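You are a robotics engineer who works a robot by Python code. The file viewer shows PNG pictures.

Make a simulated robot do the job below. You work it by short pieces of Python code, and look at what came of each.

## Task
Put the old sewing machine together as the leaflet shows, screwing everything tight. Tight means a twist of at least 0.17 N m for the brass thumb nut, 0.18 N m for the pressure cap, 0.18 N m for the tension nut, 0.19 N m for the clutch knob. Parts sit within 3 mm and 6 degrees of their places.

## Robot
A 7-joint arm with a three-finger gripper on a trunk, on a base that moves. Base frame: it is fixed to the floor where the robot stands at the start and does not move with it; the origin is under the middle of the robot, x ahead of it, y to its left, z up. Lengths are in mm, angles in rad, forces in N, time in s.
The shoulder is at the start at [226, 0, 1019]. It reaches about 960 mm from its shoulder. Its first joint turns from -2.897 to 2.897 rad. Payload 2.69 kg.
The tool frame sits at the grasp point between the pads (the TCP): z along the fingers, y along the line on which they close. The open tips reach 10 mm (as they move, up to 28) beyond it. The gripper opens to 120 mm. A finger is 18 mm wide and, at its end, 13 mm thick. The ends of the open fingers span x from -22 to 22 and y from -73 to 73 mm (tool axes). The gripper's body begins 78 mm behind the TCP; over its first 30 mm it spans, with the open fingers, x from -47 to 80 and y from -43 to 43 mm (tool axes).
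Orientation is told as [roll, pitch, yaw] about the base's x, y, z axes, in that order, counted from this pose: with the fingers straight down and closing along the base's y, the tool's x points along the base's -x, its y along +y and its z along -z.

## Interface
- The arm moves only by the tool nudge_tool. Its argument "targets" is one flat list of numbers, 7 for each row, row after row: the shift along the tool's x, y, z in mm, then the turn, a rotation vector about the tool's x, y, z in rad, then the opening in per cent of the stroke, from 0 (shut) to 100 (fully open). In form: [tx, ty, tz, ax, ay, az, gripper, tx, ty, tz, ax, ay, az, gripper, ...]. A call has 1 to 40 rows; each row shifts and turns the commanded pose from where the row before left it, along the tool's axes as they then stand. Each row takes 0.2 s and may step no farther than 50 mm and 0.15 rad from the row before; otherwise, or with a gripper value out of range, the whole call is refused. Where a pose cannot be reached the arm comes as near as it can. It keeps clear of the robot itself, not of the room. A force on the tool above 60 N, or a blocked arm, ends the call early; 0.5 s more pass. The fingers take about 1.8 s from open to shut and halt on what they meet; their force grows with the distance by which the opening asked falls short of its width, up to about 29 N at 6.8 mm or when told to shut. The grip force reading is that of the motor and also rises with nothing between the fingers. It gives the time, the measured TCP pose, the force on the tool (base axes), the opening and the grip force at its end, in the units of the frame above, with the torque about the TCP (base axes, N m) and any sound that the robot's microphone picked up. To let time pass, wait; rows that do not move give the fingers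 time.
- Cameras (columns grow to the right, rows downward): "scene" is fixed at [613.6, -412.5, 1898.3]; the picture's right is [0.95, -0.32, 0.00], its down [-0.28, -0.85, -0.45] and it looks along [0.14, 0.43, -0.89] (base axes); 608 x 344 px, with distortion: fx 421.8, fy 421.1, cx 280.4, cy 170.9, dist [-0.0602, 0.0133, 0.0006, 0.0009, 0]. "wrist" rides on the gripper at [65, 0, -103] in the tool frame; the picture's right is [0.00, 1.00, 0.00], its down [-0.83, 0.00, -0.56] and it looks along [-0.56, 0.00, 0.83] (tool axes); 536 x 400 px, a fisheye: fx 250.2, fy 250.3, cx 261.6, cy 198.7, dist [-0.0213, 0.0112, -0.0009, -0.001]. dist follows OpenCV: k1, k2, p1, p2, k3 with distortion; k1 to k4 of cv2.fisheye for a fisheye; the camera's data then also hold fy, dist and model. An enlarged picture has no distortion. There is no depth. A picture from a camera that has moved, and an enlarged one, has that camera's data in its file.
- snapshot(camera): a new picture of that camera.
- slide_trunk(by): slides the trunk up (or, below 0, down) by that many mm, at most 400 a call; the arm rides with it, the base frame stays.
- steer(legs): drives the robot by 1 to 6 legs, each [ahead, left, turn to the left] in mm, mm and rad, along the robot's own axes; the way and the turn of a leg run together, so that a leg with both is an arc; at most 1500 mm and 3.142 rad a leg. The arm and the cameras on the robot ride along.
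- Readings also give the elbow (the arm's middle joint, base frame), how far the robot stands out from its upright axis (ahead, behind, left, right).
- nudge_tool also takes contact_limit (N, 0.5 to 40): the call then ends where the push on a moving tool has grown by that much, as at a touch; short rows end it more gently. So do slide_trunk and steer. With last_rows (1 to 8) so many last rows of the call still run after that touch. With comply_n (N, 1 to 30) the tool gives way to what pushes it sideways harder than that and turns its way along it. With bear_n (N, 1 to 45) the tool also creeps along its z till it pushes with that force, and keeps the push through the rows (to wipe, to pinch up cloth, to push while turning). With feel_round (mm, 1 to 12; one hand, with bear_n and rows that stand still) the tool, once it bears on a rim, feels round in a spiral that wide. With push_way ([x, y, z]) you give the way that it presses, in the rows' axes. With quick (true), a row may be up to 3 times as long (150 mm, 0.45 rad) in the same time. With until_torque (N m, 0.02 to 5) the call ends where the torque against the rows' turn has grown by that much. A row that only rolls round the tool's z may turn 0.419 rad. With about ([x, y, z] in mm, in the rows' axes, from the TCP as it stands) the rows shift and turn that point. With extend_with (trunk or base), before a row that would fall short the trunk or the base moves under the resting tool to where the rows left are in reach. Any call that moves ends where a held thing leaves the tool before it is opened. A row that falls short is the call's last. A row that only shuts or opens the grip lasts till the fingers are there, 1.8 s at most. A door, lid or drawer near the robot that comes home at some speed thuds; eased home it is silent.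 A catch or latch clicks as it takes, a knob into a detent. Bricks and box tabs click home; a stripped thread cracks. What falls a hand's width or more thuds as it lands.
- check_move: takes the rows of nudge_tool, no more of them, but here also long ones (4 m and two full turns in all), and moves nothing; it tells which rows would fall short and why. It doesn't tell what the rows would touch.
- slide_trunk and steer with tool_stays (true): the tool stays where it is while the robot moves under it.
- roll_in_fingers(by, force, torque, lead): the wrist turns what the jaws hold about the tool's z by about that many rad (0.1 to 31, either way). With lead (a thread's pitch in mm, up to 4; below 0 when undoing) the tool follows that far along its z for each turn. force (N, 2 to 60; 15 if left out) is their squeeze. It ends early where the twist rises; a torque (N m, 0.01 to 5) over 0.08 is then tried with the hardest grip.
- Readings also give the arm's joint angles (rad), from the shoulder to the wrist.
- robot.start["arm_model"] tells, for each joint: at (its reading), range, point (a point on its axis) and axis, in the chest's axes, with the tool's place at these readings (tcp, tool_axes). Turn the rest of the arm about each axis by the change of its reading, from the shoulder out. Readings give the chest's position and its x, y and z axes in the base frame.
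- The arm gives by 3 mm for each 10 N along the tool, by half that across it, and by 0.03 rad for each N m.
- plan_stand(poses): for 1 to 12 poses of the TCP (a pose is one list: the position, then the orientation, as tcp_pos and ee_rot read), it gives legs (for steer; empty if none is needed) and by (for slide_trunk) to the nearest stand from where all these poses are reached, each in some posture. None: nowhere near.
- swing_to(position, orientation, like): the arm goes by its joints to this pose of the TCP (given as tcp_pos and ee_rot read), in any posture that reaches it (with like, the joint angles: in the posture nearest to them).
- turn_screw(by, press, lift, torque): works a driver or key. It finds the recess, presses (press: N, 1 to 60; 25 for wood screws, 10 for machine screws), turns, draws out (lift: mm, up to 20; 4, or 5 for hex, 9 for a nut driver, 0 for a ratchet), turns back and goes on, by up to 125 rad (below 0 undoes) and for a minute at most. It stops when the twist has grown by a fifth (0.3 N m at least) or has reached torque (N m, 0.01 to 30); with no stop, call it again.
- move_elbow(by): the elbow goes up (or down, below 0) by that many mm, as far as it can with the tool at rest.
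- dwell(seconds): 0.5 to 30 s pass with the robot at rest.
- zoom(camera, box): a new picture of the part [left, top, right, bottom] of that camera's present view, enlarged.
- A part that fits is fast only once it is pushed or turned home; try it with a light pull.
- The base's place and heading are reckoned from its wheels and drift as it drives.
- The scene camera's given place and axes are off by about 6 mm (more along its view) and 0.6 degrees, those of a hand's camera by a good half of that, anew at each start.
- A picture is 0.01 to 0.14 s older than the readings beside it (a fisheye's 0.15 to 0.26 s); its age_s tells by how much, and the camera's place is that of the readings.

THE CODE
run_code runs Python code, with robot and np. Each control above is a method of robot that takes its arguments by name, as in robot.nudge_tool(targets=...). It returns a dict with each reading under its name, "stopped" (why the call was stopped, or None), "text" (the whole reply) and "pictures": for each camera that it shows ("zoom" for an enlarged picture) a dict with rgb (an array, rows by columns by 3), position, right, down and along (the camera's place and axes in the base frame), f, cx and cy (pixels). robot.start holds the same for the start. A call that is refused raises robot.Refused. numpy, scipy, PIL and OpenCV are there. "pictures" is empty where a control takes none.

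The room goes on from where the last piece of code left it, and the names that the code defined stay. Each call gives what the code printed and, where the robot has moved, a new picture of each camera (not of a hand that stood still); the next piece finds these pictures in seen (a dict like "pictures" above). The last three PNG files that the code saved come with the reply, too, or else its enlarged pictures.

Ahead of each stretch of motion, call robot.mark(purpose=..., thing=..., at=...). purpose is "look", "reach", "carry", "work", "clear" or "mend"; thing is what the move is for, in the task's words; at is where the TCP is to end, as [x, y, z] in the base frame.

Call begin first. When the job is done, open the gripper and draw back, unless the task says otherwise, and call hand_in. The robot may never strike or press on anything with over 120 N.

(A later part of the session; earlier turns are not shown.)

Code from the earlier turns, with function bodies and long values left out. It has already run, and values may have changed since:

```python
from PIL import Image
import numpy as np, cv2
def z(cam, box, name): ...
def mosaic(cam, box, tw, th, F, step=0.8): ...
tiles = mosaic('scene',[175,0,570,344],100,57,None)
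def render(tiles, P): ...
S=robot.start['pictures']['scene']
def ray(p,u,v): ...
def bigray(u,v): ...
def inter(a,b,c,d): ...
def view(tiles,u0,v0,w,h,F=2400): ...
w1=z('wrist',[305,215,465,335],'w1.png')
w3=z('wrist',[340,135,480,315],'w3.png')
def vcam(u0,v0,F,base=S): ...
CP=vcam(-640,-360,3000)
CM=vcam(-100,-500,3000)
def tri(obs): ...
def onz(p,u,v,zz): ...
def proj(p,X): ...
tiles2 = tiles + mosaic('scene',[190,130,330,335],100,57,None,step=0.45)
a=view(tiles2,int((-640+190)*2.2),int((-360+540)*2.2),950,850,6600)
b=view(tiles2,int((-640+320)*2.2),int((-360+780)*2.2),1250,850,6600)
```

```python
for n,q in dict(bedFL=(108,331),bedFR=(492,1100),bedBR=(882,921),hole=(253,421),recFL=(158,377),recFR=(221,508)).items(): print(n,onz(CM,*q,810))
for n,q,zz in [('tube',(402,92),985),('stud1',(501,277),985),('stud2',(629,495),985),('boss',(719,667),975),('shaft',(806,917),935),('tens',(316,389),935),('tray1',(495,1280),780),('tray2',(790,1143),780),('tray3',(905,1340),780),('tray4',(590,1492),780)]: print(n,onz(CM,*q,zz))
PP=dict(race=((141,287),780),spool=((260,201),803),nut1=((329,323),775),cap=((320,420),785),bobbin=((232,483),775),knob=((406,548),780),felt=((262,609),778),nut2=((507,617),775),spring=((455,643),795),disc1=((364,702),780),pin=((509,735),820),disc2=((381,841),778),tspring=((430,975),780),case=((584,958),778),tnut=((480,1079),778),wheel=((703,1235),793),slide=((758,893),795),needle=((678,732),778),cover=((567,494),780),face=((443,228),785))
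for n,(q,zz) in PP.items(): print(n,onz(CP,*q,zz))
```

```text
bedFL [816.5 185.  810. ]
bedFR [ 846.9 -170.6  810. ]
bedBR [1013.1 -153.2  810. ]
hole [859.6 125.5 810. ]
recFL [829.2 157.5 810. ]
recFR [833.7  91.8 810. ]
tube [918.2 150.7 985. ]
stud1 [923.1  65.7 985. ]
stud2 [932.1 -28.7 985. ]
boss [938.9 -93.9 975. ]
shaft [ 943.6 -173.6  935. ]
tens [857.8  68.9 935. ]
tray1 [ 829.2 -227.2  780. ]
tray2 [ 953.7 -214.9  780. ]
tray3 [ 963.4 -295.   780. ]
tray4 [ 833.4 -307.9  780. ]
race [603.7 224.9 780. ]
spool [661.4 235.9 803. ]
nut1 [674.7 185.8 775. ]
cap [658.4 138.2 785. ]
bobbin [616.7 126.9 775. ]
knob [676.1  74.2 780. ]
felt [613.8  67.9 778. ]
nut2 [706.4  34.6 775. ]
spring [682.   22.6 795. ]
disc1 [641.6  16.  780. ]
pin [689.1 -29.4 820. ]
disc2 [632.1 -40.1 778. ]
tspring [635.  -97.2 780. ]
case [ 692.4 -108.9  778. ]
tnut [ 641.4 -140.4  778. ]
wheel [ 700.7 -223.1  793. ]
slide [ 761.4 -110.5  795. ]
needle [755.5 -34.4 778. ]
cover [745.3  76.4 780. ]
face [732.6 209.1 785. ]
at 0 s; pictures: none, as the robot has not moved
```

```python
from scipy.spatial.transform import Rotation as Rot
from scipy.optimize import least_squares
R0=np.diag([-1.,1,-1])
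def rpy2R(r): return Rot.from_euler('xyz',r).as_matrix()@R0
def R2rpy(R): return Rot.from_matrix(R@R0).as_euler('xyz')
def Rx(a): return Rot.from_rotvec([a,0,0]).as_matrix()
def Ry(a): return Rot.from_rotvec([0,a,0]).as_matrix()
def Rz(a): return Rot.from_rotvec([0,0,a]).as_matrix()
AM=robot.start['arm_model']; Q0=np.array(AM['at']); AX=np.array(AM['axis']); AX/=np.linalg.norm(AX,axis=1)[:,None]; PT=np.array(AM['point']); RNG=np.array(AM['range'])
def rod(k,a):
    K=np.array([[0,-k[2],k[1]],[k[2],0,-k[0]],[-k[1],k[0],0]]); return np.eye(3)+np.sin(a)*K+(1-np.cos(a))*K@K
def fk(q,full=False):
    R=np.eye(3); t=np.zeros(3); pts=[]; axs=[]
    for i in range(7):
        pts.append(R@PT[i]+t); axs.append(R@AX[i])
        Ri=rod(AX[i],q[i]-Q0[i]); t=t+R@(PT[i]-Ri@PT[i]); R=R@Ri
    p=R@np.array(AM['tcp'])+t; Rt=R@np.array(AM['tool_axes']).T
    return (p,Rt,np.array(pts),np.array(axs)) if full else (p,Rt)
def ik(p,R,q,chest=np.array([124.7,0.5,1017.6]),yaw=0,it=60):
    p=Rz(-yaw)@(np.array(p)-chest); R=Rz(-yaw)@R; q=np.array(q,float)
    for _ in range(it):
        pc,Rc,pts,axs=fk(q,True)
        e=np.r_[(p-pc)/300,Rot.from_matrix(R@Rc.T).as_rotvec()]
        if np.linalg.norm(e)<1e-3: break
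        J=np.vstack([np.cross(axs,pc-pts).T/300,axs.T])
        dq=J.T@np.linalg.solve(J@J.T+1e-3*np.eye(6),e)
        lock=((q<=RNG[:,0]+1e-6)&(dq<0))|((q>=RNG[:,1]-1e-6)&(dq>0))
        if lock.any():
            J=J*~lock; dq=J.T@np.linalg.solve(J@J.T+1e-3*np.eye(6),e)
        dq*=min(1,0.4/np.abs(dq).max()); q=np.clip(q+dq,RNG[:,0],RNG[:,1])
    return q,np.linalg.norm(e),(Rz(yaw)@pts.T).T+chest
A=np.radians(4.9)
def Rtilt(t,yaw=A): return Rz(yaw)@Ry(-t)@R0
print(Rtilt(0.6)[:,2], R2rpy(Rtilt(0.6)))
POS=dict(race=([604,225,790],Rtilt(.6)),case=([692,-109,790],Rtilt(.6)),bob=([617,127,790],Rtilt(.6)),well=([850,125,830],Rtilt(.6)),
 pin=([689,-29,810],Rtilt(0)),felt=([614,68,800],Rtilt(0)),spool=([661,236,810],Rtilt(0)),tube=([918,151,1030],Rtilt(0)),boss=([939,-94,1070],Rtilt(0)),
 tens=([850,69,935],Rtilt(np.pi/2)),tens0=([800,65,935],Rtilt(np.pi/2)),tnut=([641,-140,800],Rtilt(0)),
 wheel=([944,-190,935],Rtilt(np.pi/2,A+np.pi/2)),wheel0=([948,-240,935],Rtilt(np.pi/2,A+np.pi/2)),face=([912,240,920],Rtilt(np.pi/2,A-np.pi/2)))
def pl(names): return robot.plan_stand(poses=[[*map(float,POS[n][0]),*map(float,R2rpy(POS[n][1]))] for n in names])['text']
for g in [['race','case','bob','well'],['pin','felt','spool','tube','boss'],['tens','tens0','tnut','wheel','wheel0'],['race','case','bob','well','felt','spool','tube','boss','tens0','tnut','wheel0','face']]:
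    print(g,pl(g))
```

```text
[ 0.6  0.  -0.8] [ 0.  -0.6  0.1]
['race', 'case', 'bob', 'well'] legs: []
by: 0.0
['pin', 'felt', 'spool', 'tube', 'boss'] legs: [[450.0, -300.0, 0.0]]
by: 0.0
code9:42: UserWarning: Gimbal lock detected. Setting third angle to zero since it is not possible to uniquely determine all angles.
  print(g,pl(g))
['tens', 'tens0', 'tnut', 'wheel', 'wheel0'] legs: [[225.0, -300.0, 0.0]]
by: -100.0
['race', 'case', 'bob', 'well', 'felt', 'spool', 'tube', 'boss', 'tens0', 'tnut', 'wheel0', 'face'] legs: None
by: None
at 0 s; pictures: scene, wrist
```

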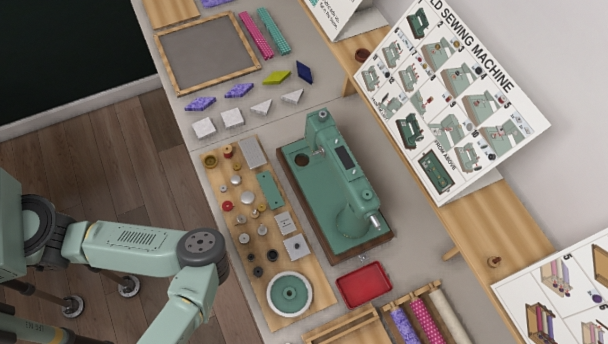

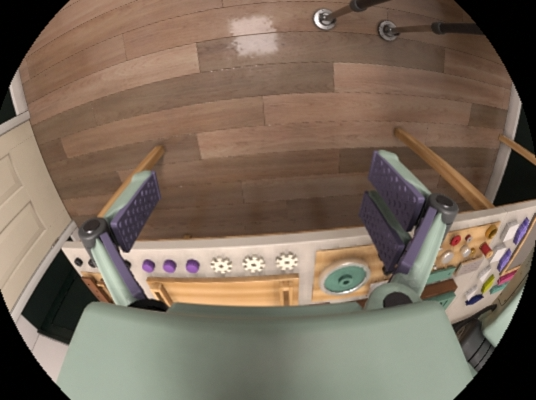

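```python
import warnings; warnings.filterwarnings('ignore')
np.set_printoptions(precision=2,suppress=True,linewidth=170)
# wrist centre & elbow offsets
p,Rt,pts,axs=fk(Q0,True)
for q4 in [0.035,0.5,1,2,2.565]:
    q=Q0.copy(); q[3]=q4; _,_,pts,_=fk(q,True); print(q4,np.linalg.norm(pts[5]-pts[1]))
rng=np.random.default_rng(0)
def scan(p,R,chest,n=25,yaw=0):
    out=[]
    for i in range(n):
        q0=RNG[:,0]+rng.random(7)*(RNG[:,1]-RNG[:,0]); q0[0]*=0.6
        q,e,pts=ik(p,R,q0,chest,yaw,it=50)
        if e<2e-3: out.append((q,pts))
    return out
import time
t=time.time()
for n in ['race','case','well']:
    o=scan(*POS[n],np.array([124.7,0.5,1017.6]))
    print(n,len(o))
    for q,pts in o[:8]: print('  ',q,pts[3].round())
print(time.time()-t)
```

```text
0.035 721.1779900918983
0.5 715.1296731603343
1 665.7428476746343
2 448.4354321674381
2.565 272.38987912055296
race 10
   [-1.8   2.06  1.91  2.4  -1.08 -0.56 -1.02] [ 185.  323. 1176.]
   [-1.77  0.61  1.19  2.4   2.34  1.82  2.99] [215. 219. 730.]
   [ 0.49  1.07 -1.48  2.4  -2.53  2.   -1.69] [ 522. -118.  848.]
   [ 0.49  1.52 -1.66  2.4  -2.25  1.69 -1.35] [ 558. -137.  996.]
   [ 0.49  1.56 -1.67  2.4  -2.24  1.67 -1.32] [ 559. -136. 1009.]
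   [-1.85  1.88  1.81  2.4   2.02  0.73  2.27] [ 161.  342. 1119.]
   [ 1.22 -1.15 -1.63  2.4  -1.03 -1.38 -0.48] [145. 322. 873.]
   [ 1.46 -0.51 -2.07  2.4  -0.73 -1.9  -0.07] [235. 193. 711.]
case 16
   [-0.65  2.13  1.98  2.3   2.07  1.03  1.18] [ 493.  164. 1197.]
   [-2.24 -0.39  2.53  2.3   0.45 -1.99 -0.03] [ 342. -115.  695.]
   [-0.81  1.28  1.54  2.3  -0.76 -1.73 -1.43] [487. 228. 916.]
   [-0.79  1.64  1.71  2.3  -0.93 -1.46 -1.67] [ 501.  233. 1039.]
   [ 1.04  0.44 -0.78  2.3   0.51 -1.95  0.05] [ 334. -138.  702.]
   [ 1.49  1.61 -1.69  2.3   1.07 -1.03  0.88] [ 288. -355. 1029.]
   [-0.64  2.16  2.    2.3   2.07  1.01  1.17] [ 491.  159. 1204.]
   [ 1.25  0.56 -1.03  2.3   0.63 -1.86  0.19] [ 318. -187.  723.]
well 19
   [ 2.11 -1.15 -1.96  1.79 -0.84 -1.52 -0.6 ] [424. 271. 883.]
   [ 2.11 -1.15 -1.96  1.79 -0.84 -1.52 -0.6 ] [424. 271. 883.]
   [-2.56 -1.15  1.96  1.79  0.72 -1.63  0.83] [ 522. -156.  882.]
   [-0.48  0.72  0.33  1.79 -0.27 -1.85 -0.08] [462. 111. 768.]
   [ 0.59  2.02 -1.94  1.79  1.32 -0.87  1.3 ] [ 518. -155. 1161.]
   [-1.07  1.23  1.27  1.79  2.23  1.45  2.48] [420. 285. 909.]
   [-0.32  0.69  0.12  1.79 -0.15 -1.88  0.03] [470.  77. 763.]
   [-0.56  0.74  0.44  1.79  2.81  1.84  3.  ] [458. 130. 773.]
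2.129303455352783
at 0 s; pictures: none, as the robot has not moved
```

```python
f1=z('scene',[0,160,260,344],'f1.png')
f2=z('wrist',[200,0,500,150],'f2.png')
def rawray(p,u,v):
    K=np.array([[p['f'],0,p['cx']],[0,p['fy'],p['cy']],[0,0,1]])
    if p['model']=='fisheye':
        x=(u-p['cx'])/p['f']; y=(v-p['cy'])/p['fy']; td=np.hypot(x,y); th=td; k=p['dist']
        for _ in range(20): th=td/(1+k[0]*th**2+k[1]*th**4+k[2]*th**6+k[3]*th**8)
        d=np.array([np.sin(th)*x/max(td,1e-9),np.sin(th)*y/max(td,1e-9),np.cos(th)])
    else:
        n=cv2.undistortPoints(np.array([[[u,v]]],float),K,p['dist'])[0,0]; d=np.r_[n,1]
    d=d[0]*p['right']+d[1]*p['down']+d[2]*p['along']; return d/np.linalg.norm(d)
def rawz(p,u,v,zz):
    d=rawray(p,u,v); return p['position']+d*(zz-p['position'][2])/d[2]
W0=robot.start['pictures']['wrist']
print(rawz(S,72,305,0),rawz(S,130,287,0),rawz(W0,323,18,0),rawz(W0,387,30,0))
print('legs',rawz(W0,397,131,0),rawz(W0,161,148,0),'edge',rawz(S,190,150,760),rawz(S,262,340,760))
```

```text
f1.png (346, 608, 3) {'position': array([ 613.6, -412.5, 1898.3]), 'right': array([ 0.95, -0.32,  0.  ]), 'down': array([-0.28, -0.85, -0.45]), 'along': array([ 0.14,  0.43, -0.89]), 'f': 764.1, 'cx': 585.7, 'cy': 20.5, 'age_s': 0.107}
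f2.png (536, 536, 3) {'position': array([ 283. , -412.6, 1102.8]), 'right': array([-0.01,  1.  , -0.  ]), 'down': array([0.83, 0.01, 0.55]), 'along': array([ 0.55,  0.  , -0.83]), 'f': 216.6, 'cx': 71.3, 'cy': 464.4, 'age_s': 0.209}
[-167.38  160.82    0.  ] [ 94.74 160.17   0.  ] [ 110.33 -158.61    0.  ] [112.59 143.27   0.  ]
legs [603.1  271.75   0.  ] [ 717.52 -913.55    0.  ] edge [552.25 293.33 760.  ] [ 599.63 -306.59  760.  ]
at 0 s; pictures: f1.png, f2.png
```

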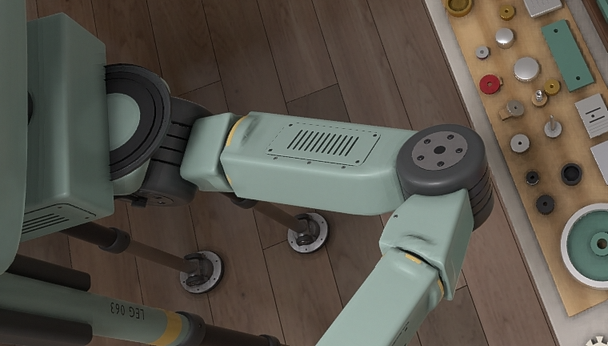

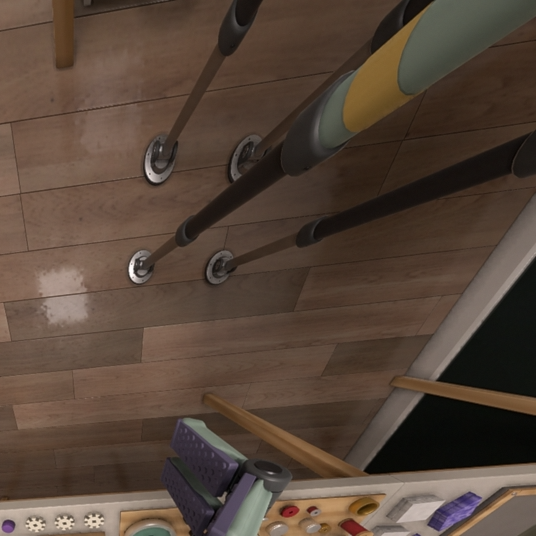

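```python
def fam(p,R,chest,side,yaw=0):
    best=None
    w=np.array(p)-235*R[:,2]-(chest+Rz(yaw)@[100,0,0]); az=np.arctan2(w[1],w[0])-yaw
    for q2 in (1.2,1.6,2.05):
      for q5,q6 in ((1.3*side,1.5),(-1.8*side,-1.5)):
        q=np.array([-az-side*0.7,q2,1.5*side,1.5,q5,q6,0.])
        q,e,pts=ik(p,R,q,chest,yaw,it=40)
        if e<2e-3 and q[2]*side>0 and abs(q[0])<1.9 and pts[3][2]>900:
            m=np.minimum(q-RNG[:,0],RNG[:,1]-q)[[1,3,5]].min()
            if best is None or m>best[0]: best=(m,q,pts)
    return best
POS['wheelpick']=([701,-223,800],Rtilt(0,A+np.pi/2))
POS['cover']=([745,76,800],Rtilt(0,A+np.pi/2))
names=['race','bob','case','well','pin','felt','spool','cover','tube','boss','tens0','tnut','wheelpick','wheel','wheel0','face']
t=time.time()
print(' '*14,*[n[:5].ljust(5) for n in names])
for bx,by in [(0,0),(100,-200),(150,-300),(200,0),(200,-150),(230,-250),(230,-350),(230,200)]:
    ch=np.array([124.7+bx,by,1030]); row=[]
    for n in names:
        l=fam(*POS[n],ch,1); r=fam(*POS[n],ch,-1)
        row.append((('L' if l else '-')+('R' if r else '-')).ljust(5))
    print(str((bx,by)).ljust(14),*row)
print(time.time()-t)
```

```text
race  bob   case  well  pin   felt  spool cover tube  boss  tens0 tnut  wheel wheel wheel face 
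(0, 0)         LR    LR    LR    LR    LR    LR    LR    LR    --    --    LR    LR    LR    --    --    --   
(100, -200)    -R    -R    --    LR    LR    LR    LR    LR    --    LR    -R    LR    LR    -R    -R    --   
(150, -300)    -R    -R    --    LR    LR    -R    LR    LR    --    LR    -R    LR    LR    -R    -R    --   
(200, 0)       --    --    --    LR    --    --    -R    LR    LR    LR    --    --    LR    -R    --    L-   
(200, -150)    -R    -R    --    LR    LR    -R    -R    LR    LR    LR    --    --    LR    -R    -R    --   
(230, -250)    -R    -R    --    -R    -R    -R    -R    LR    LR    LR    --    --    --    -R    -R    --   
(230, -350)    -R    -R    --    LR    -R    -R    LR    LR    LR    LR    -R    -R    LR    -R    -R    --   
(230, 200)     --    --    L-    LR    L-    --    --    LR    LR    LR    --    L-    L-    --    --    L-   
42.58061647415161
at 0 s; pictures: none, as the robot has not moved
```

```python
ch=np.array([124.7,0.5,1017.6])
for tgt,tl in [([640,-200,980],0.1),([600,-150,980],0.3)]:
  for q5,q6 in ((-1.5,1.5),(1.5,-1.5)):
    q,e,pts=ik(tgt,Rtilt(tl),[1.3,1.8,-1.5,1.8,q5,q6,0 if q6>0 else 2],ch)
    print(tgt,q,e,pts[3])
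    for s in np.linspace(0,1,7):
        qq=Q0+(q-Q0)*s; p,Rt,pts,_=fk(qq,True); print('   ',(p+ch).round(),Rt[:,2],(pts[3]+ch).round())
```

```text
[640, -200, 980] [ 1.43  1.75 -1.18  1.88 -1.31  1.79 -2.71] 1.3507938423040364e-05 [ 305.32 -343.34 1095.7 ]
    [ 346. -412.  999.] [-0. -0. -1.] [ 545. -157. 1073.]
    [ 214. -334. 1133.] [-0.39  0.02 -0.92] [ 515. -203. 1088.]
    [ 184. -182. 1240.] [-0.57  0.27 -0.77] [ 481. -241. 1098.]
    [ 274.  -35. 1278.] [-0.46  0.54 -0.7 ] [ 444. -274. 1104.]
    [ 437.   25. 1232.] [-0.16  0.62 -0.76] [ 403. -302. 1106.]
    [ 585.  -39. 1118.] [ 0.08  0.41 -0.91] [ 358. -325. 1102.]
    [ 640. -200.  980.] [ 0.1   0.01 -1.  ] [ 305. -343. 1096.]
[640, -200, 980] [ 1.46  1.82 -1.23  1.88  1.88 -1.72  0.41] 0.000255037610839934 [ 296.52 -339.9  1116.58]
    [ 346. -412.  999.] [-0. -0. -1.] [ 545. -157. 1073.]
    [ 170. -483. 1226.] [-0.56 -0.62 -0.54] [ 514. -204. 1092.]
    [ 120. -333. 1519.] [-0.82 -0.41  0.39] [ 478. -242. 1106.]
    [ 300.  -73. 1658.] [-0.33  0.32  0.89] [ 439. -274. 1116.]
    [ 594.   64. 1526.] [0.5  0.73 0.47] [ 397. -301. 1120.]
    [ 747.  -20. 1225.] [ 0.76  0.46 -0.46] [ 350. -323. 1120.]
    [ 640. -200.  980.] [ 0.1   0.01 -0.99] [ 297. -340. 1117.]
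[600, -150, 980] [ 1.59  1.74 -1.09  2.19 -1.31  1.6  -2.55] 6.962462026638078e-06 [ 247.95 -352.36 1093.6 ]
    [ 346. -412.  999.] [-0. -0. -1.] [ 545. -157. 1073.]
    [ 193. -326. 1122.] [-0.38  0.03 -0.92] [ 510. -211. 1087.]
    [ 153. -162. 1215.] [-0.53  0.3  -0.8 ] [ 468. -256. 1096.]
    [ 239.  -12. 1244.] [-0.37  0.56 -0.74] [ 420. -292. 1102.]
    [ 397.   46. 1199.] [-0.05  0.61 -0.79] [ 368. -320. 1103.]
    [ 539.  -13. 1100.] [ 0.22  0.39 -0.89] [ 311. -341. 1100.]
    [ 600. -150.  980.] [ 0.29  0.03 -0.96] [ 248. -352. 1094.]
[600, -150, 980] [ 1.62  1.78 -1.12  2.19  1.85 -1.55  0.58] 8.348192447480718e-05 [ 240.04 -349.1  1109.09]
    [ 346. -412.  999.] [-0. -0. -1.] [ 545. -157. 1073.]
    [ 147. -469. 1203.] [-0.56 -0.58 -0.59] [ 508. -212. 1089.]
    [  62. -311. 1470.] [-0.89 -0.36  0.27] [ 465. -257. 1102.]
    [ 209.  -49. 1609.] [-0.49  0.37  0.79] [ 416. -292. 1110.]
    [ 495.   95. 1508.] [0.37 0.78 0.51] [ 363. -320. 1114.]
    [ 674.   23. 1233.] [ 0.79  0.52 -0.33] [ 304. -339. 1113.]
    [ 600. -150.  980.] [ 0.29  0.03 -0.96] [ 240. -349. 1109.]
at 0 s; pictures: none, as the robot has not moved
```

```python
def famall(p,R,chest,side,flip,yaw=0):
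    out=[]
    w=np.array(p)-235*R[:,2]-(chest+Rz(yaw)@[100,0,0]); az=np.arctan2(w[1],w[0])-yaw
    for q2 in (1.2,1.65,2.1):
      for q5 in (-1,0,1):
       for q7 in (-2,2):
        q=np.array([-az-side*0.7,q2,1.5*side,1.5,(1.4*side if flip>0 else -1.75*side)+q5,1.5*flip,q7])
        q,e,pts=ik(p,R,q,chest,yaw,it=30)
        if e<2e-3 and q[2]*side>0 and q[5]*flip>0 and abs(q[0])<1.9 and pts[3][2]>880:
            m=np.minimum(q-RNG[:,0],RNG[:,1]-q)[[1,4,5,6]].min()
            out.append((m,q,pts))
    return max(out,key=lambda a:a[0]) if out else None
for st,ns in [((0,0),['race','case','well']),((200,-170),['pin','spool','cover','tube','boss']),((130,-280),['tnut','tens0','tens','wheelpick','wheel0'])]:
    ch=np.array([124.7+st[0],st[1],1025])
    for n in ns:
        for flip in (1,-1):
            b=famall(*POS[n],ch,-1,flip)
            print(st,n,flip,None if b is None else (b[1],b[2][3].round()))
```

```text
(0, 0) race 1 (array([ 0.47,  1.64, -1.73,  2.39, -2.22,  1.58, -1.26]), array([ 561., -131., 1046.]))
(0, 0) race -1 (array([ 0.46,  1.69, -1.75,  2.39,  0.94, -1.55,  1.91]), array([ 561., -128., 1061.]))
(0, 0) case 1 (array([ 1.51,  1.4 , -1.62,  2.3 , -2.13,  1.19, -2.37]), array([ 282., -352.,  964.]))
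(0, 0) case -1 (array([ 1.51,  1.36, -1.6 ,  2.3 ,  1.  , -1.23,  0.74]), array([ 281., -349.,  947.]))
(0, 0) well 1 (array([ 0.66,  1.44, -1.47,  1.79, -2.19,  1.38, -2.1 ]), array([ 528., -192.,  983.]))
(0, 0) well -1 (array([ 0.67,  1.5 , -1.51,  1.79,  0.99, -1.34,  1.08]), array([ 529., -194., 1000.]))
(200, -170) pin 1 (array([ 0.76,  1.7 , -1.54,  2.48, -1.47,  1.49, -1.5 ]), array([ 708., -389., 1072.]))
(200, -170) pin -1 (array([ 0.75,  1.65, -1.52,  2.48,  1.65, -1.54,  1.64]), array([ 710., -390., 1053.]))
(200, -170) spool 1 (array([-0.08,  1.7 , -1.61,  1.92, -1.46,  1.49, -1.23]), array([ 778., -105., 1071.]))
(200, -170) spool -1 (array([-0.08,  1.66, -1.58,  1.92,  1.65, -1.53,  1.92]), array([ 779., -106., 1057.]))
(200, -170) cover 1 None
(200, -170) cover -1 (array([ 0.42,  1.7 , -1.61,  2.15,  1.66, -1.47,  0.07]), array([ 765., -284., 1069.]))
(200, -170) tube 1 (array([ 0.06,  1.94, -1.41,  1.19, -1.28,  1.84, -2.03]), array([ 760., -157., 1159.]))
(200, -170) tube -1 (array([ 0.07,  1.98, -1.48,  1.19,  1.93, -1.8 ,  1.09]), array([ 755., -158., 1172.]))
(200, -170) boss 1 (array([ 0.66,  2.02, -1.32,  1.43, -1.15,  1.86, -2.34]), array([ 700., -339., 1188.]))
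(200, -170) boss -1 (array([ 0.66,  2.02, -1.32,  1.43,  2.  , -1.86,  0.8 ]), array([ 699., -339., 1189.]))
(130, -280) tnut 1 (array([ 0.76,  1.69, -1.58,  2.42, -1.5 ,  1.48, -1.56]), array([ 639., -500., 1066.]))
(130, -280) tnut -1 (array([ 0.76,  1.63, -1.56,  2.42,  1.62, -1.53,  1.58]), array([ 640., -502., 1048.]))
(130, -280) tens0 1 (array([-0.15,  2.05, -2.17,  2.17, -2.69,  1.9 , -0.78]), array([ 675., -203., 1174.]))
(130, -280) tens0 -1 (array([-0.16,  2.08, -2.19,  2.17,  0.48, -1.89,  2.39]), array([ 671., -199., 1181.]))
(130, -280) tens 1 (array([-0.1 ,  2.04, -2.19,  2.07, -2.74,  1.78, -0.82]), array([ 680., -218., 1171.]))
(130, -280) tens -1 (array([-0.03,  1.95, -2.09,  2.07,  0.31, -1.82,  2.21]), array([ 695., -238., 1141.]))
(130, -280) wheelpick 1 (array([ 0.99,  1.89, -1.68,  2.32, -1.41,  1.28,  2.78]), array([ 573., -547., 1133.]))
(130, -280) wheelpick -1 (array([ 1.  ,  1.65, -1.57,  2.32,  1.63, -1.51, -0.33]), array([ 578., -563., 1054.]))
(130, -280) wheel0 1 (array([ 0.86,  1.36, -1.5 ,  1.11, -0.21,  1.42,  1.54]), array([ 610., -526.,  954.]))
(130, -280) wheel0 -1 (array([ 0.81,  1.15, -1.12,  1.11,  2.55, -1.51, -1.4 ]), array([ 610., -500.,  892.]))
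at 0 s; pictures: none, as the robot has not moved
```

```python
ch=np.array([124.7,0.5,1017.6])
P1=np.array([620,-110,990.]); R1=Rtilt(0.1)
q,e,pts=ik(P1,R1,[1.3,1.8,-1.3,2.0,-1.4,1.7,-2.5],ch); print(q,e,pts[3])
robot.mark(purpose='reach',thing='brass shuttle cup',at=[604,225,790])
try:
    r=robot.swing_to(position=P1.tolist(),orientation=R2rpy(R1).tolist(),like=q.tolist()); print(r['text'])
except robot.Refused as ex: print('refused',ex)
```

```text
[ 1.36  1.82 -1.14  2.03 -1.21  1.75 -2.46] 4.296144216605728e-05 [ 328.23 -330.81 1119.3 ]
refused it found no way there; nothing moved
at 0 s; pictures: scene, wrist
```

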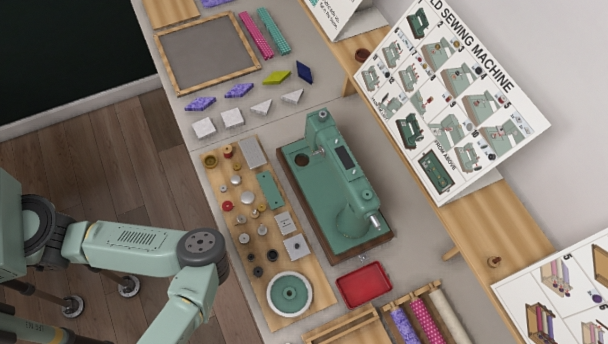

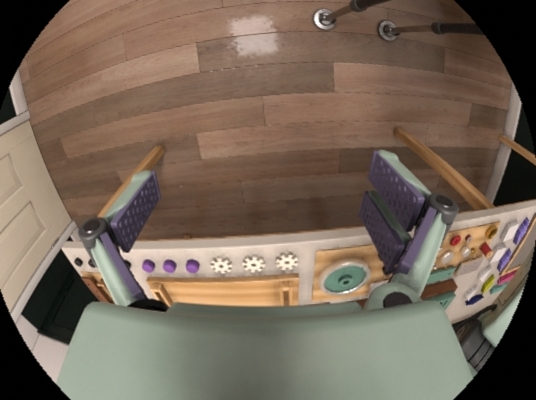

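```python
ST={'r':robot.start,'g':100.}
def cur():
    r=ST['r']; return np.array(r['tcp_pos'],float),rpy2R(r['ee_rot'])
def mkrows(way,p0=None,R0_=None,g0=None,step=30.,astep=0.11,ease=True):
    # way: list of (p,R,g); smooth corners, eased ends
    if p0 is None: p0,R0_=cur()
    if g0 is None: g0=ST['g']
    Ps=[np.array(p0,float)];Rs=[R0_];Gs=[g0];L=[0.]
    for w in way:
        p,R,g=w[:3]; st=w[3] if len(w)>3 else step
        p=Ps[-1] if p is None else np.array(p,float); R=Rs[-1] if R is None else R; g=Gs[-1] if g is None else g
        d=max(np.linalg.norm(p-Ps[-1])/st,np.linalg.norm(Rot.from_matrix(Rs[-1].T@R).as_rotvec())/astep,1e-3)
        Ps.append(p);Rs.append(R);Gs.append(g);L.append(L[-1]+d)
    T=L[-1]
    n=int(np.ceil(T-1e-6))
    if ease and T>2.5:
        w=np.ones(n+1); w[0]=0.55; w[-1]=0.45
    else: w=np.ones(max(n,1))
    ss=np.cumsum(w)/w.sum()*T
    rows=[];pp=Ps[0];RR=Rs[0]
    for s in ss:
        i=min(max(np.searchsorted(L,s-1e-9),1),len(L)-1); f=(s-L[i-1])/(L[i]-L[i-1])
        p=Ps[i-1]+(Ps[i]-Ps[i-1])*f
        R=Rs[i-1]@Rot.from_rotvec(Rot.from_matrix(Rs[i-1].T@Rs[i]).as_rotvec()*f).as_matrix()
        rows.append([*(RR.T@(p-pp)),*Rot.from_matrix(RR.T@R).as_rotvec(),Gs[i]]); pp=p;RR=R
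    return np.array(rows)
def flat(rows): return [float(x) for x in np.array(rows).ravel()]
def chk(way,**k):
    t=robot.check_move(targets=flat(mkrows(way,**k)))['text']; print(t); return t
chk([([620,-110,990],Rtilt(0.1),100),([620,60,940],Rtilt(0.3),100),([600,225,860],Rtilt(0.45),60),([600,225,795],Rtilt(0.45),60)],step=45)
chk([([620,-110,990],Rtilt(0.1),100),([600,225,860],Rtilt(0.45),60),([850,125,860],Rtilt(0.45),60)],step=45)
```

```text
every row is in reach
every row is in reach
at 0 s; pictures: scene, wrist
```

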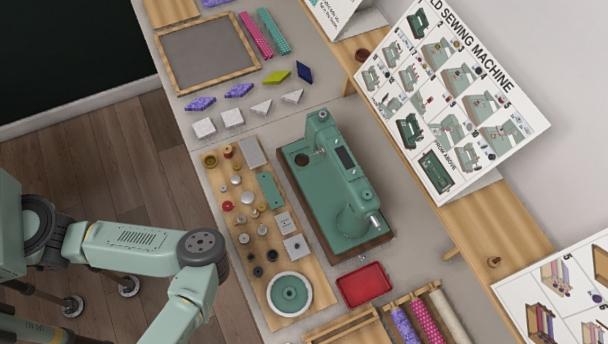

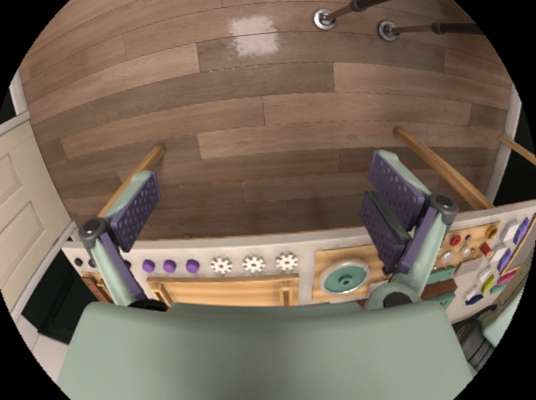

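```python
def show(r):
    print('t',r['time_s'],'tcp',np.array(r['tcp_pos']),'rot',r['ee_rot'],'F',r['force'],'T',r['torque'],'w',r['gripper_width'],'gf',r['grasp_force'],'stop',r['stopped'])
    print('  q',r['joint angles'],'elbow',r['elbow'],'chest',r['chest position'])
    for l in r['text'].split('\n'):
        if not any(l.startswith(k) for k in ['time_s','tcp_pos','ee_rot','force:','torque:','gripper_width','grasp_force','joint angles','elbow','trunk travel','robot x','stands out','chest']): print('  |',l)
def run(rows,quiet=False,**k):
    rows=np.array(rows,float).reshape(-1,7)
    r=robot.nudge_tool(targets=flat(rows),**k); ST['r']=r; ST['g']=float(rows[-1,6])
    if not quiet: show(r)
    return r
def go(way,step=30.,astep=0.11,ease=True,hold=0,quiet=False,**k):
    rows=mkrows(way,step=step,astep=astep,ease=ease)
    if hold: rows=np.vstack([rows]+[[0,0,0,0,0,0,rows[-1,6]]]*hold)
    return run(rows,quiet,**k)
r=go([([620,-140,970],Rtilt(0.05),100)],step=38)
```

```text
t 2.9 tcp [ 622.3 -140.4  970.4] rot [0.003, -0.052, 0.082] F [0.2, -0.8, 0.4] T [0.01, 0.03, -0.03] w 119.9 gf 0.0 stop None
  q [-0.7, 1.831, 1.223, 1.998, 1.236, 1.759, 1.684] elbow [510.8, 197.5, 1125.3] chest [124.7, 0.5, 1017.6]
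  | joints allow a turn about the tool's z of: [1.396, -4.712]
at 3 s; pictures: scene, wrist
```

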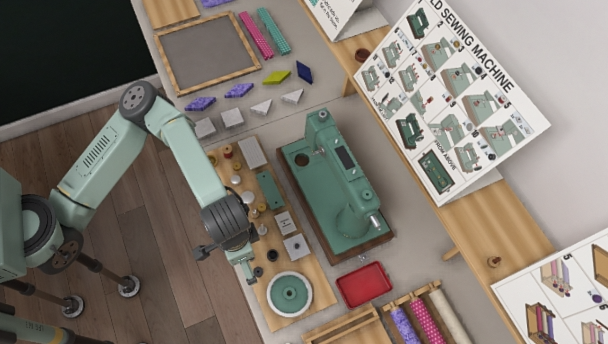

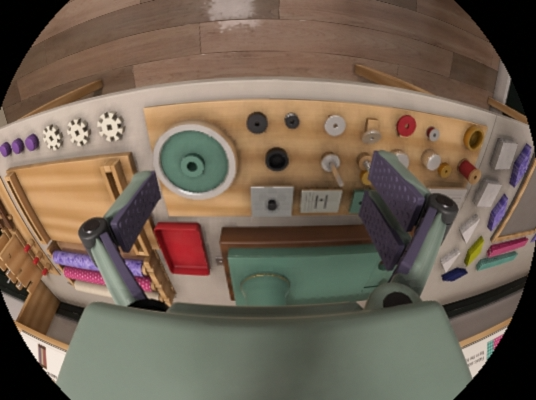

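```python
VIEWS={}
def capture(name,box=(20,40,516,330),tw=84,step=0.85):
    t0=time.time()
    tl=mosaic('wrist',list(box),tw,tw,None,step=step)
    r=ST['r']; p,R=cur(); c=tl[0]
    VIEWS[name]=dict(tiles=tl,p=p,R=R,q=np.array(r['joint angles']),w=r['gripper_width'],position=c['position'],right=c['right'],down=c['down'],along=c['along'])
    Rc=np.stack([c['right'],c['down'],c['along']],1)
    print(name,len(tl),'cam in tool',R.T@(c['position']-p),np.round(R.T@Rc,4).tolist(),'%.1fs'%(time.time()-t0))
    return VIEWS[name]
def lookcam(V,target,f,w,h,up=None):
    al=np.array(target,float)-V['position']; al/=np.linalg.norm(al)
    if up is None: up=np.array([0,0,1.]) if abs(al[2])<0.8 else np.array([np.cos(A),np.sin(A),0.5])
    ri=np.cross(al,up); ri/=np.linalg.norm(ri); dn=np.cross(al,ri)
    return dict(position=V['position'],right=ri,down=dn,along=al,f=f,cx=(w-1)/2,cy=(h-1)/2,w=w,h=h)
def rendercam(tl,c):
    uu,vv=np.meshgrid(np.arange(c['w']),np.arange(c['h']))
    D=c['along']+c['right']*((uu-c['cx'])/c['f'])[...,None]+c['down']*((vv-c['cy'])/c['f'])[...,None]
    D=D.astype(np.float32)
    acc=np.zeros(D.shape,np.float32); ws=np.zeros(D.shape[:2],np.float32)
    for p in tl:
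        M=np.linalg.inv(np.stack([p['right'],p['down'],p['along']],1)).astype(np.float32)
        h,w=p['rgb'].shape[:2]
        Es=D[::16,::16]@M.T
        us=p['f']*Es[...,0]/Es[...,2]+p['cx']; vs=p['f']*Es[...,1]/Es[...,2]+p['cy']
        if not ((us>-60)&(us<w+60)&(vs>-60)&(vs<h+60)&(Es[...,2]>0)).any(): continue
        E=D@M.T; zc=E[...,2]
        u=(p['f']*E[...,0]/zc+p['cx']).astype(np.float32); v=(p['f']*E[...,1]/zc+p['cy']).astype(np.float32)
        wt=np.clip(np.minimum(np.minimum(u-1,w-2-u),np.minimum(v-1,h-2-v)),0,30)*(zc>0)*(p['f']/1000)**4
        im=cv2.remap(p['rgb'],u,v,cv2.INTER_CUBIC).astype(np.float32)
        acc+=im*wt[...,None]; ws+=wt
    return (acc/np.maximum(ws,1e-9)[...,None]).clip(0,255).astype(np.uint8)
V=capture('v1')
c=W0; p0=np.array(robot.start['tcp_pos']); Rs=rpy2R(robot.start['ee_rot'])
print(Rs.T@(c['position']-p0),np.round(Rs.T@np.stack([c['right'],c['down'],c['along']],1),4).tolist())
print([(round(t['f']),round(t['cx']),round(t['cy'])) for t in V['tiles']])
c1=lookcam(V,[700,-60,780],1150,1600,1100); Image.fromarray(rendercam(V['tiles'],c1)).save('a.png')
```

```text
v1 28 cam in tool [  64.79    1.85 -102.1 ] [[0.0059, -0.8323, -0.5543], [1.0, 0.0059, 0.0018], [0.0018, -0.5543, 0.8323]] 38.0s
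[  64.1   -0.4 -102.9] [[0.0055, -0.832, -0.5547], [1.0, 0.0047, 0.0028], [0.0002, -0.5547, 0.832]]
[(301, 645, 645), (850, 852, 802), (1098, 574, 874), (1190, 183, 903), (1017, -170, 853), (679, -352, 735), (306, -120, 656), (619, 991, 452), (1060, 918, 510), (1412, 620, 551), (1495, 174, 556), (1288, -229, 537), (882, -441, 488), (252, -4, 540), (658, 1020, 156), (1104, 934, 123), (1444, 622, 102), (1531, 173, 99), (1326, -236, 109), (926, -464, 136), (237, 27, 27), (285, 611, -76), (914, 871, -197), (1204, 590, -272), (1291, 180, -292), (1124, -198, -257), (740, -377, -142), (288, -82, -82)]
at 3 s; pictures: a.png
```

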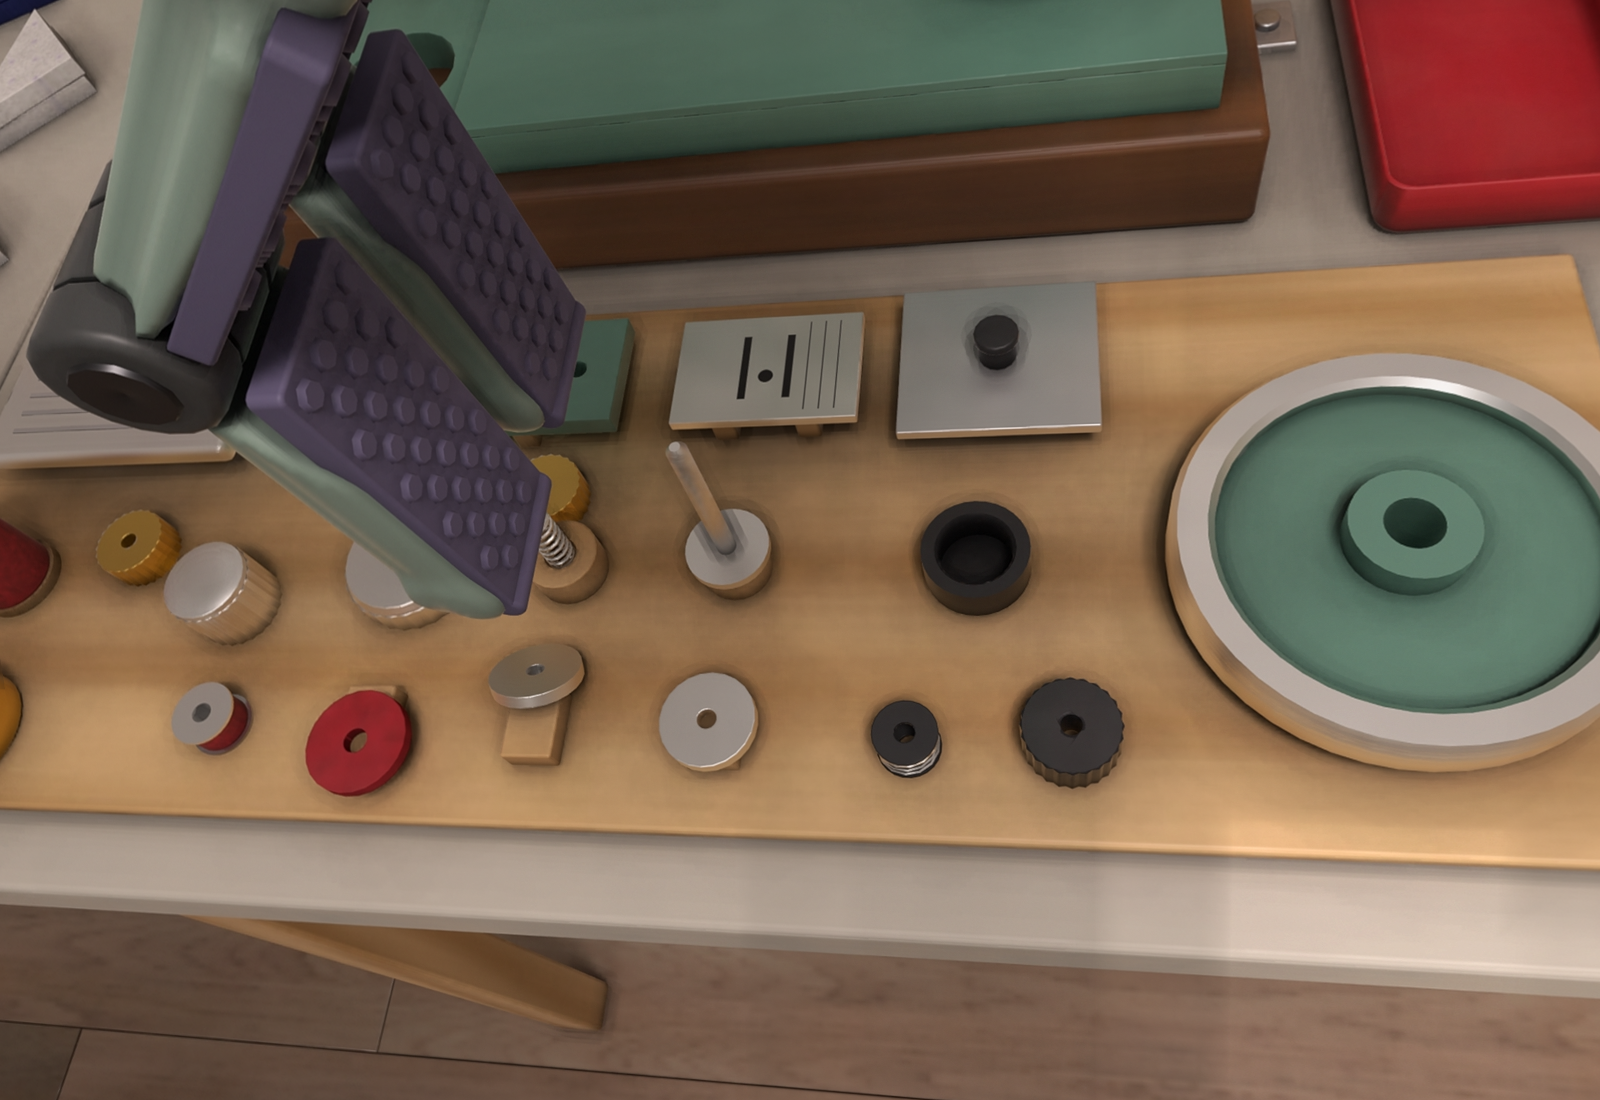

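```python
r=go([([630,40,960],Rtilt(0.44),100)],step=35)
V=capture('v2',box=(50,20,490,320))
c2=lookcam(V,[800,30,820],900,1600,1400); Image.fromarray(rendercam(V['tiles'],c2)).save('a.png')
```

```text
t 4.7 tcp [626.4  40.9 958.7] rot [-0.009, -0.438, 0.094] F [0.0, 0.7, 0.1] T [-0.01, -0.03, 0.03] w 119.9 gf 0.1 stop None
  q [-1.286, 1.662, 1.1, 2.36, 1.574, 1.662, 1.972] elbow [354.9, 336.3, 1065.2] chest [124.7, 0.6, 1017.7]
  | joints allow a turn about the tool's z of: [0.873, -4.887]
v2 24 cam in tool [  62.34    0.05 -102.08] [[0.0046, -0.8307, -0.5568], [0.9999, 0.003, 0.0039], [-0.0016, -0.5567, 0.8308]] 31.9s
at 5 s; pictures: scene, wrist, a.png
```

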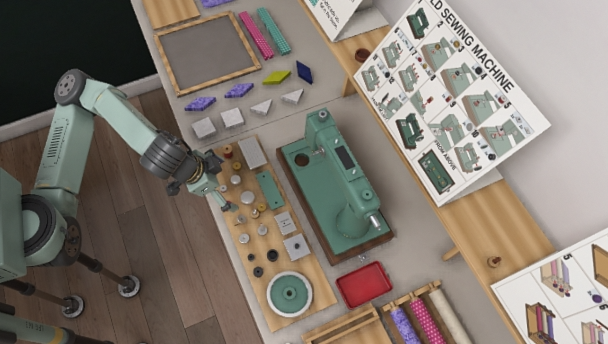

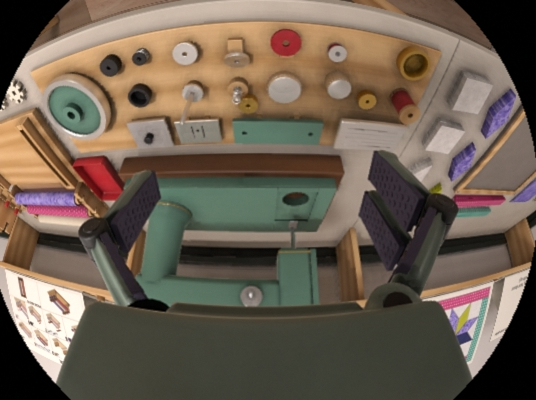

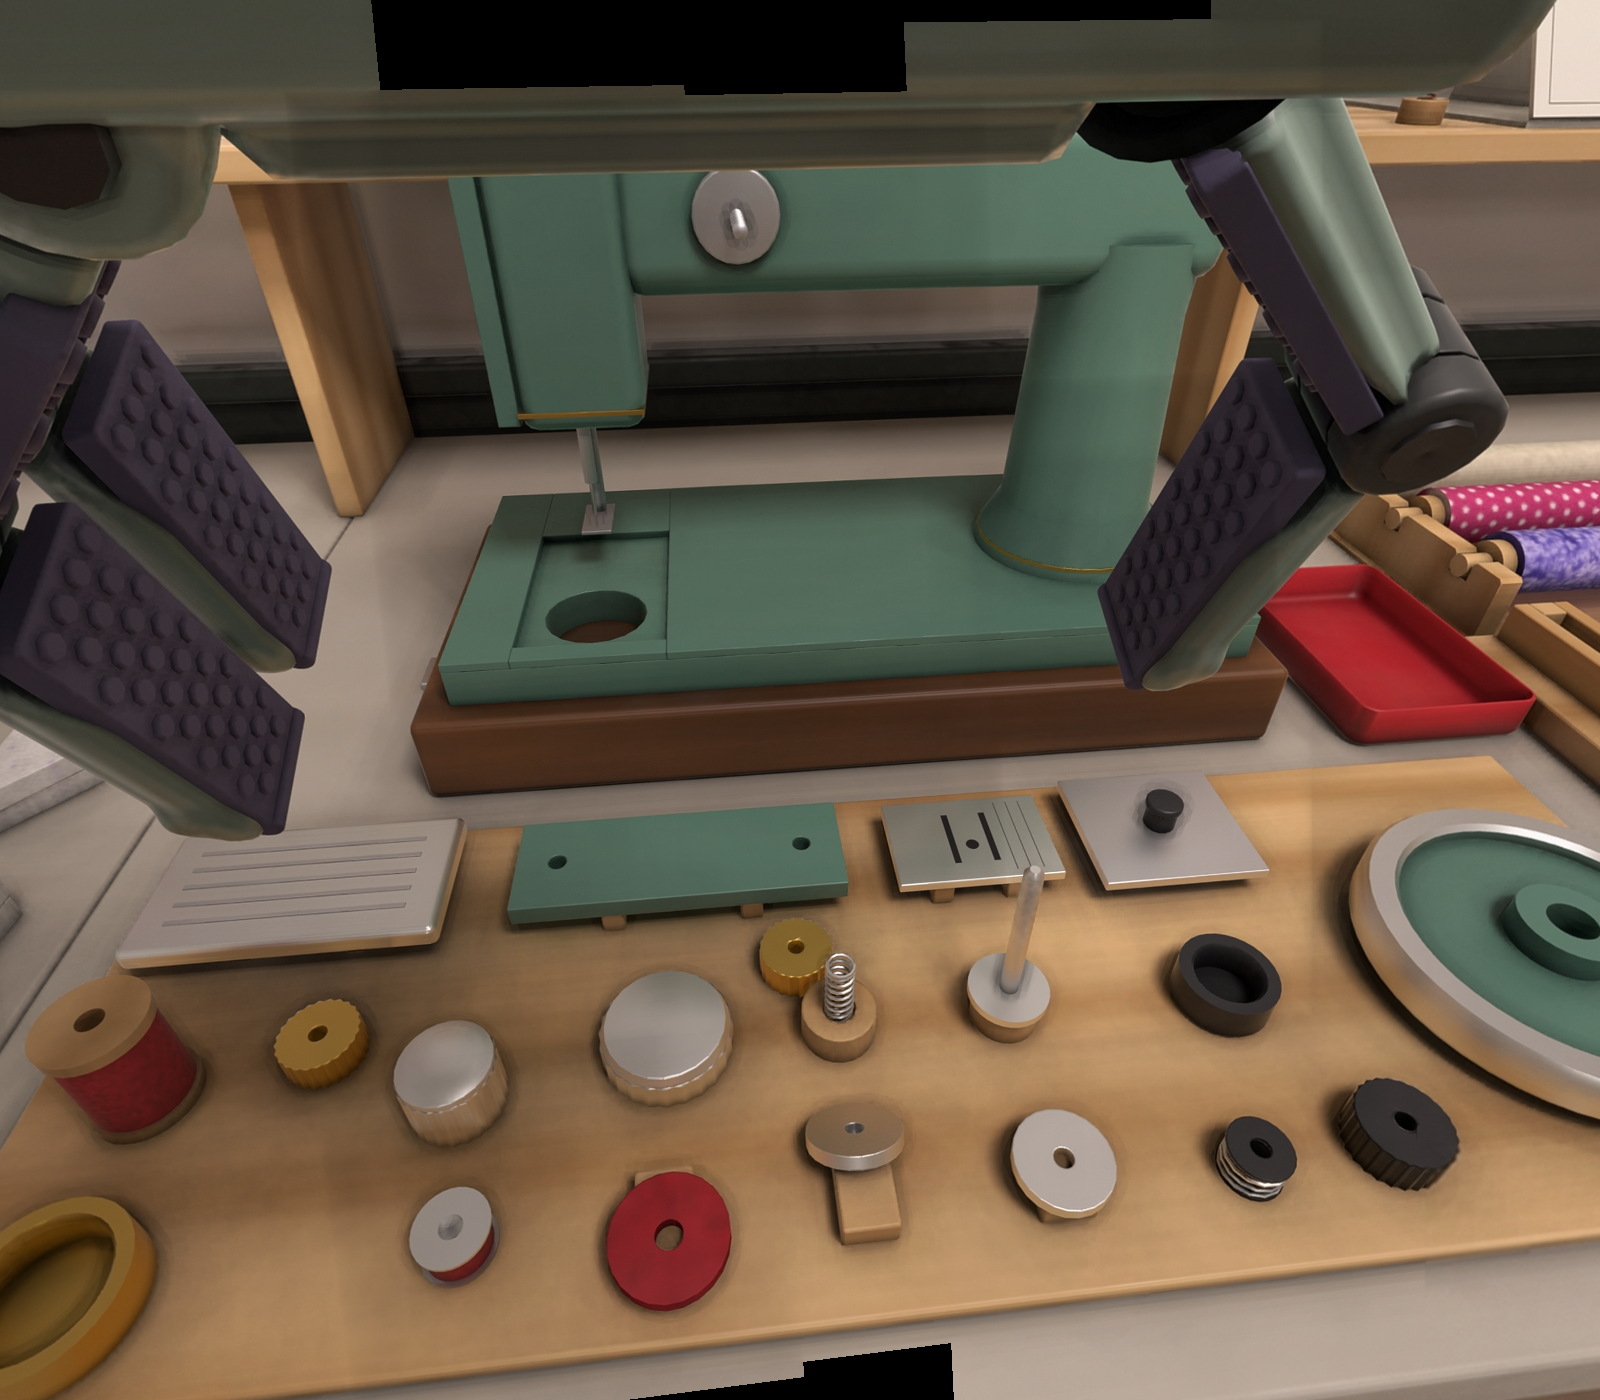

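```python
print(ST['r']['pictures'].keys(), ST['r']['pictures']['wrist']['position'], VIEWS['v2']['position'], VIEWS['v2']['right'].tolist())
HE=[]  # samples of camera-in-tool
def camR(c):
    Rc=np.stack([c['right'],c['down'],c['along']],1); u,s,vt=np.linalg.svd(Rc); return u@vt
def addHE(r,c):
    p=np.array(r['tcp_pos']); R=rpy2R(r['ee_rot']); HE.append((R.T@(c['position']-p),R.T@camR(c)))
addHE(robot.start,W0)
for k in ('v1','v2'):
    V=VIEWS[k]; HE.append((V['R'].T@(V['position']-V['p']),V['R'].T@camR(V)))
def setHE():
    global HEt,HER
    HEt=np.mean([h[0] for h in HE],0); HER=Rot.from_matrix(np.array([h[1] for h in HE])).mean().as_matrix()
setHE()
def cam2tool(c):
    R=camR(c)@HER.T; return c['position']-R@HEt,R
def cur():
    return cam2tool(ST['c'])
ST['c']=ST['r']['pictures']['wrist']
LOG=[]
def upd(r,quiet=False):
    ST['r']=r
    c=r['pictures'].get('wrist') if r.get('pictures') else None
    if c is None: c=robot.snapshot(camera='wrist')['pictures']['wrist']
    ST['c']=c; addHE(r,c); LOG.append(dict(t=r['time_s'],q=r['joint angles'],pos=c['position'],R=camR(c),F=r['force'],T=r['torque']))
    if not quiet: show(r)
    return r
def show(r):
    p,R=cur()
    print('t',r['time_s'],'TCP',p.round(1),'rpy',np.round(R2rpy(R),4).tolist(),'F',r['force'],'T',r['torque'],'w',r['gripper_width'],'gf',r['grasp_force'],'stop',r['stopped'])
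    print('  q',r['joint angles'],'elbow',r['elbow'],'chest z',r['chest position'][2])
    for l in r['text'].split('\n'):
        if not any(l.startswith(k) for k in ['time_s','tcp_pos','ee_rot','force:','torque:','gripper_width','grasp_force','joint angles','elbow','trunk travel','robot x','stands out','chest','joints allow']): print('  |',l)
def run(rows,quiet=False,**k):
    rows=np.array(rows,float).reshape(-1,7)
    r=robot.nudge_tool(targets=flat(rows),**k); ST['g']=float(rows[-1,6])
    return upd(r,quiet)
print(cur()[0],R2rpy(cur()[1]))
r=go([([590,215,865],Rtilt(0.44),52)],step=35)
V=capture('v3',box=(30,20,400,320))
c3=lookcam(V,[780,120,820],800,1600,1400); Image.fromarray(rendercam(V['tiles'],c3)).save('a.png')
```

```text
Traceback (most recent call last):
  File "code20", line 2, in <module>
    print(ST['r']['pictures'].keys(), ST['r']['pictures']['wrist']['position'], VIEWS['v2']['position'], VIEWS['v2']['right'].tolist())
                                      ~~~~~~~~~~~~~~~~~~~^^^^^^^^^
KeyError: 'wrist'
at 5 s; pictures: none, as the robot has not moved
```

```python
print(ST['r']['pictures'].keys(), VIEWS['v2']['position'], VIEWS['v2']['right'].tolist())
HE=[]  # samples of camera-in-tool
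def camR(c):
    Rc=np.stack([c['right'],c['down'],c['along']],1); u,s,vt=np.linalg.svd(Rc); return u@vt
def addHE(r,c):
    p=np.array(r['tcp_pos']); R=rpy2R(r['ee_rot']); HE.append((R.T@(c['position']-p),R.T@camR(c)))
addHE(robot.start,W0)
for k in ('v1','v2'):
    V=VIEWS[k]; HE.append((V['R'].T@(V['position']-V['p']),V['R'].T@camR(V)))
def setHE():
    global HEt,HER
    HEt=np.mean([h[0] for h in HE],0); HER=Rot.from_matrix(np.array([h[1] for h in HE])).mean().as_matrix()
setHE()
def cam2tool(c):
    R=camR(c)@HER.T; return c['position']-R@HEt,R
def cur():
    return cam2tool(ST['c'])
sn=robot.snapshot(camera='wrist'); print(sn['text']); ST['c']=sn['pictures']['wrist']; print(ST['c']['position'])
LOG=[]
def upd(r,quiet=False):
    ST['r']=r
    c=robot.snapshot(camera='wrist')['pictures']['wrist']
    ST['c']=c; addHE(r,c); LOG.append(dict(t=r['time_s'],q=r['joint angles'],pos=c['position'],R=camR(c),F=r['force'],T=r['torque']))
    if not quiet: show(r)
    return r
def show(r):
    p,R=cur()
    print('t',r['time_s'],'TCP',p.round(1),'rpy',np.round(R2rpy(R),4).tolist(),'F',r['force'],'T',r['torque'],'w',r['gripper_width'],'gf',r['grasp_force'],'stop',r['stopped'])
    print('  q',r['joint angles'],'elbow',r['elbow'],'chest z',r['chest position'][2])
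    for l in r['text'].split('\n'):
        if not any(l.startswith(k) for k in ['time_s','tcp_pos','ee_rot','force:','torque:','gripper_width','grasp_force','joint angles','elbow','trunk travel','robot x','stands out','chest','joints allow']): print('  |',l)
def run(rows,quiet=False,**k):
    rows=np.array(rows,float).reshape(-1,7)
    r=robot.nudge_tool(targets=flat(rows),**k); ST['g']=float(rows[-1,6])
    return upd(r,quiet)
print(cur()[0],R2rpy(cur()[1]))
r=go([([590,215,865],Rtilt(0.44),52)],step=35)
V=capture('v3',box=(30,20,400,320))
c3=lookcam(V,[780,120,820],800,1600,1400); Image.fromarray(rendercam(V['tiles'],c3)).save('a.png')
```

```text
dict_keys([]) [ 527.    32.5 1024.7] [-0.0949, 0.9954, -0.0087]
taken
[ 527.    32.5 1024.7]
[627.92  40.72 959.22] [-0.01 -0.44  0.09]
t 6.5 TCP [589.8 216.  866.1] rpy [0.0043, -0.4401, 0.0819] F [0.3, -0.1, 0.9] T [-0.01, -0.01, 0.0] w 61.9 gf 0.0 stop None
  q [-1.794, 1.384, 1.297, 2.358, 1.766, 1.536, 2.548] elbow [178.9, 352.8, 963.3] chest z 1019.5
v3 20 cam in tool [  63.74    0.5  -102.36] [[0.0053, -0.8317, -0.5552], [1.0, 0.0045, 0.0028], [0.0002, -0.5553, 0.8317]] 37.5s
at 7 s; pictures: scene, wrist, a.png
```

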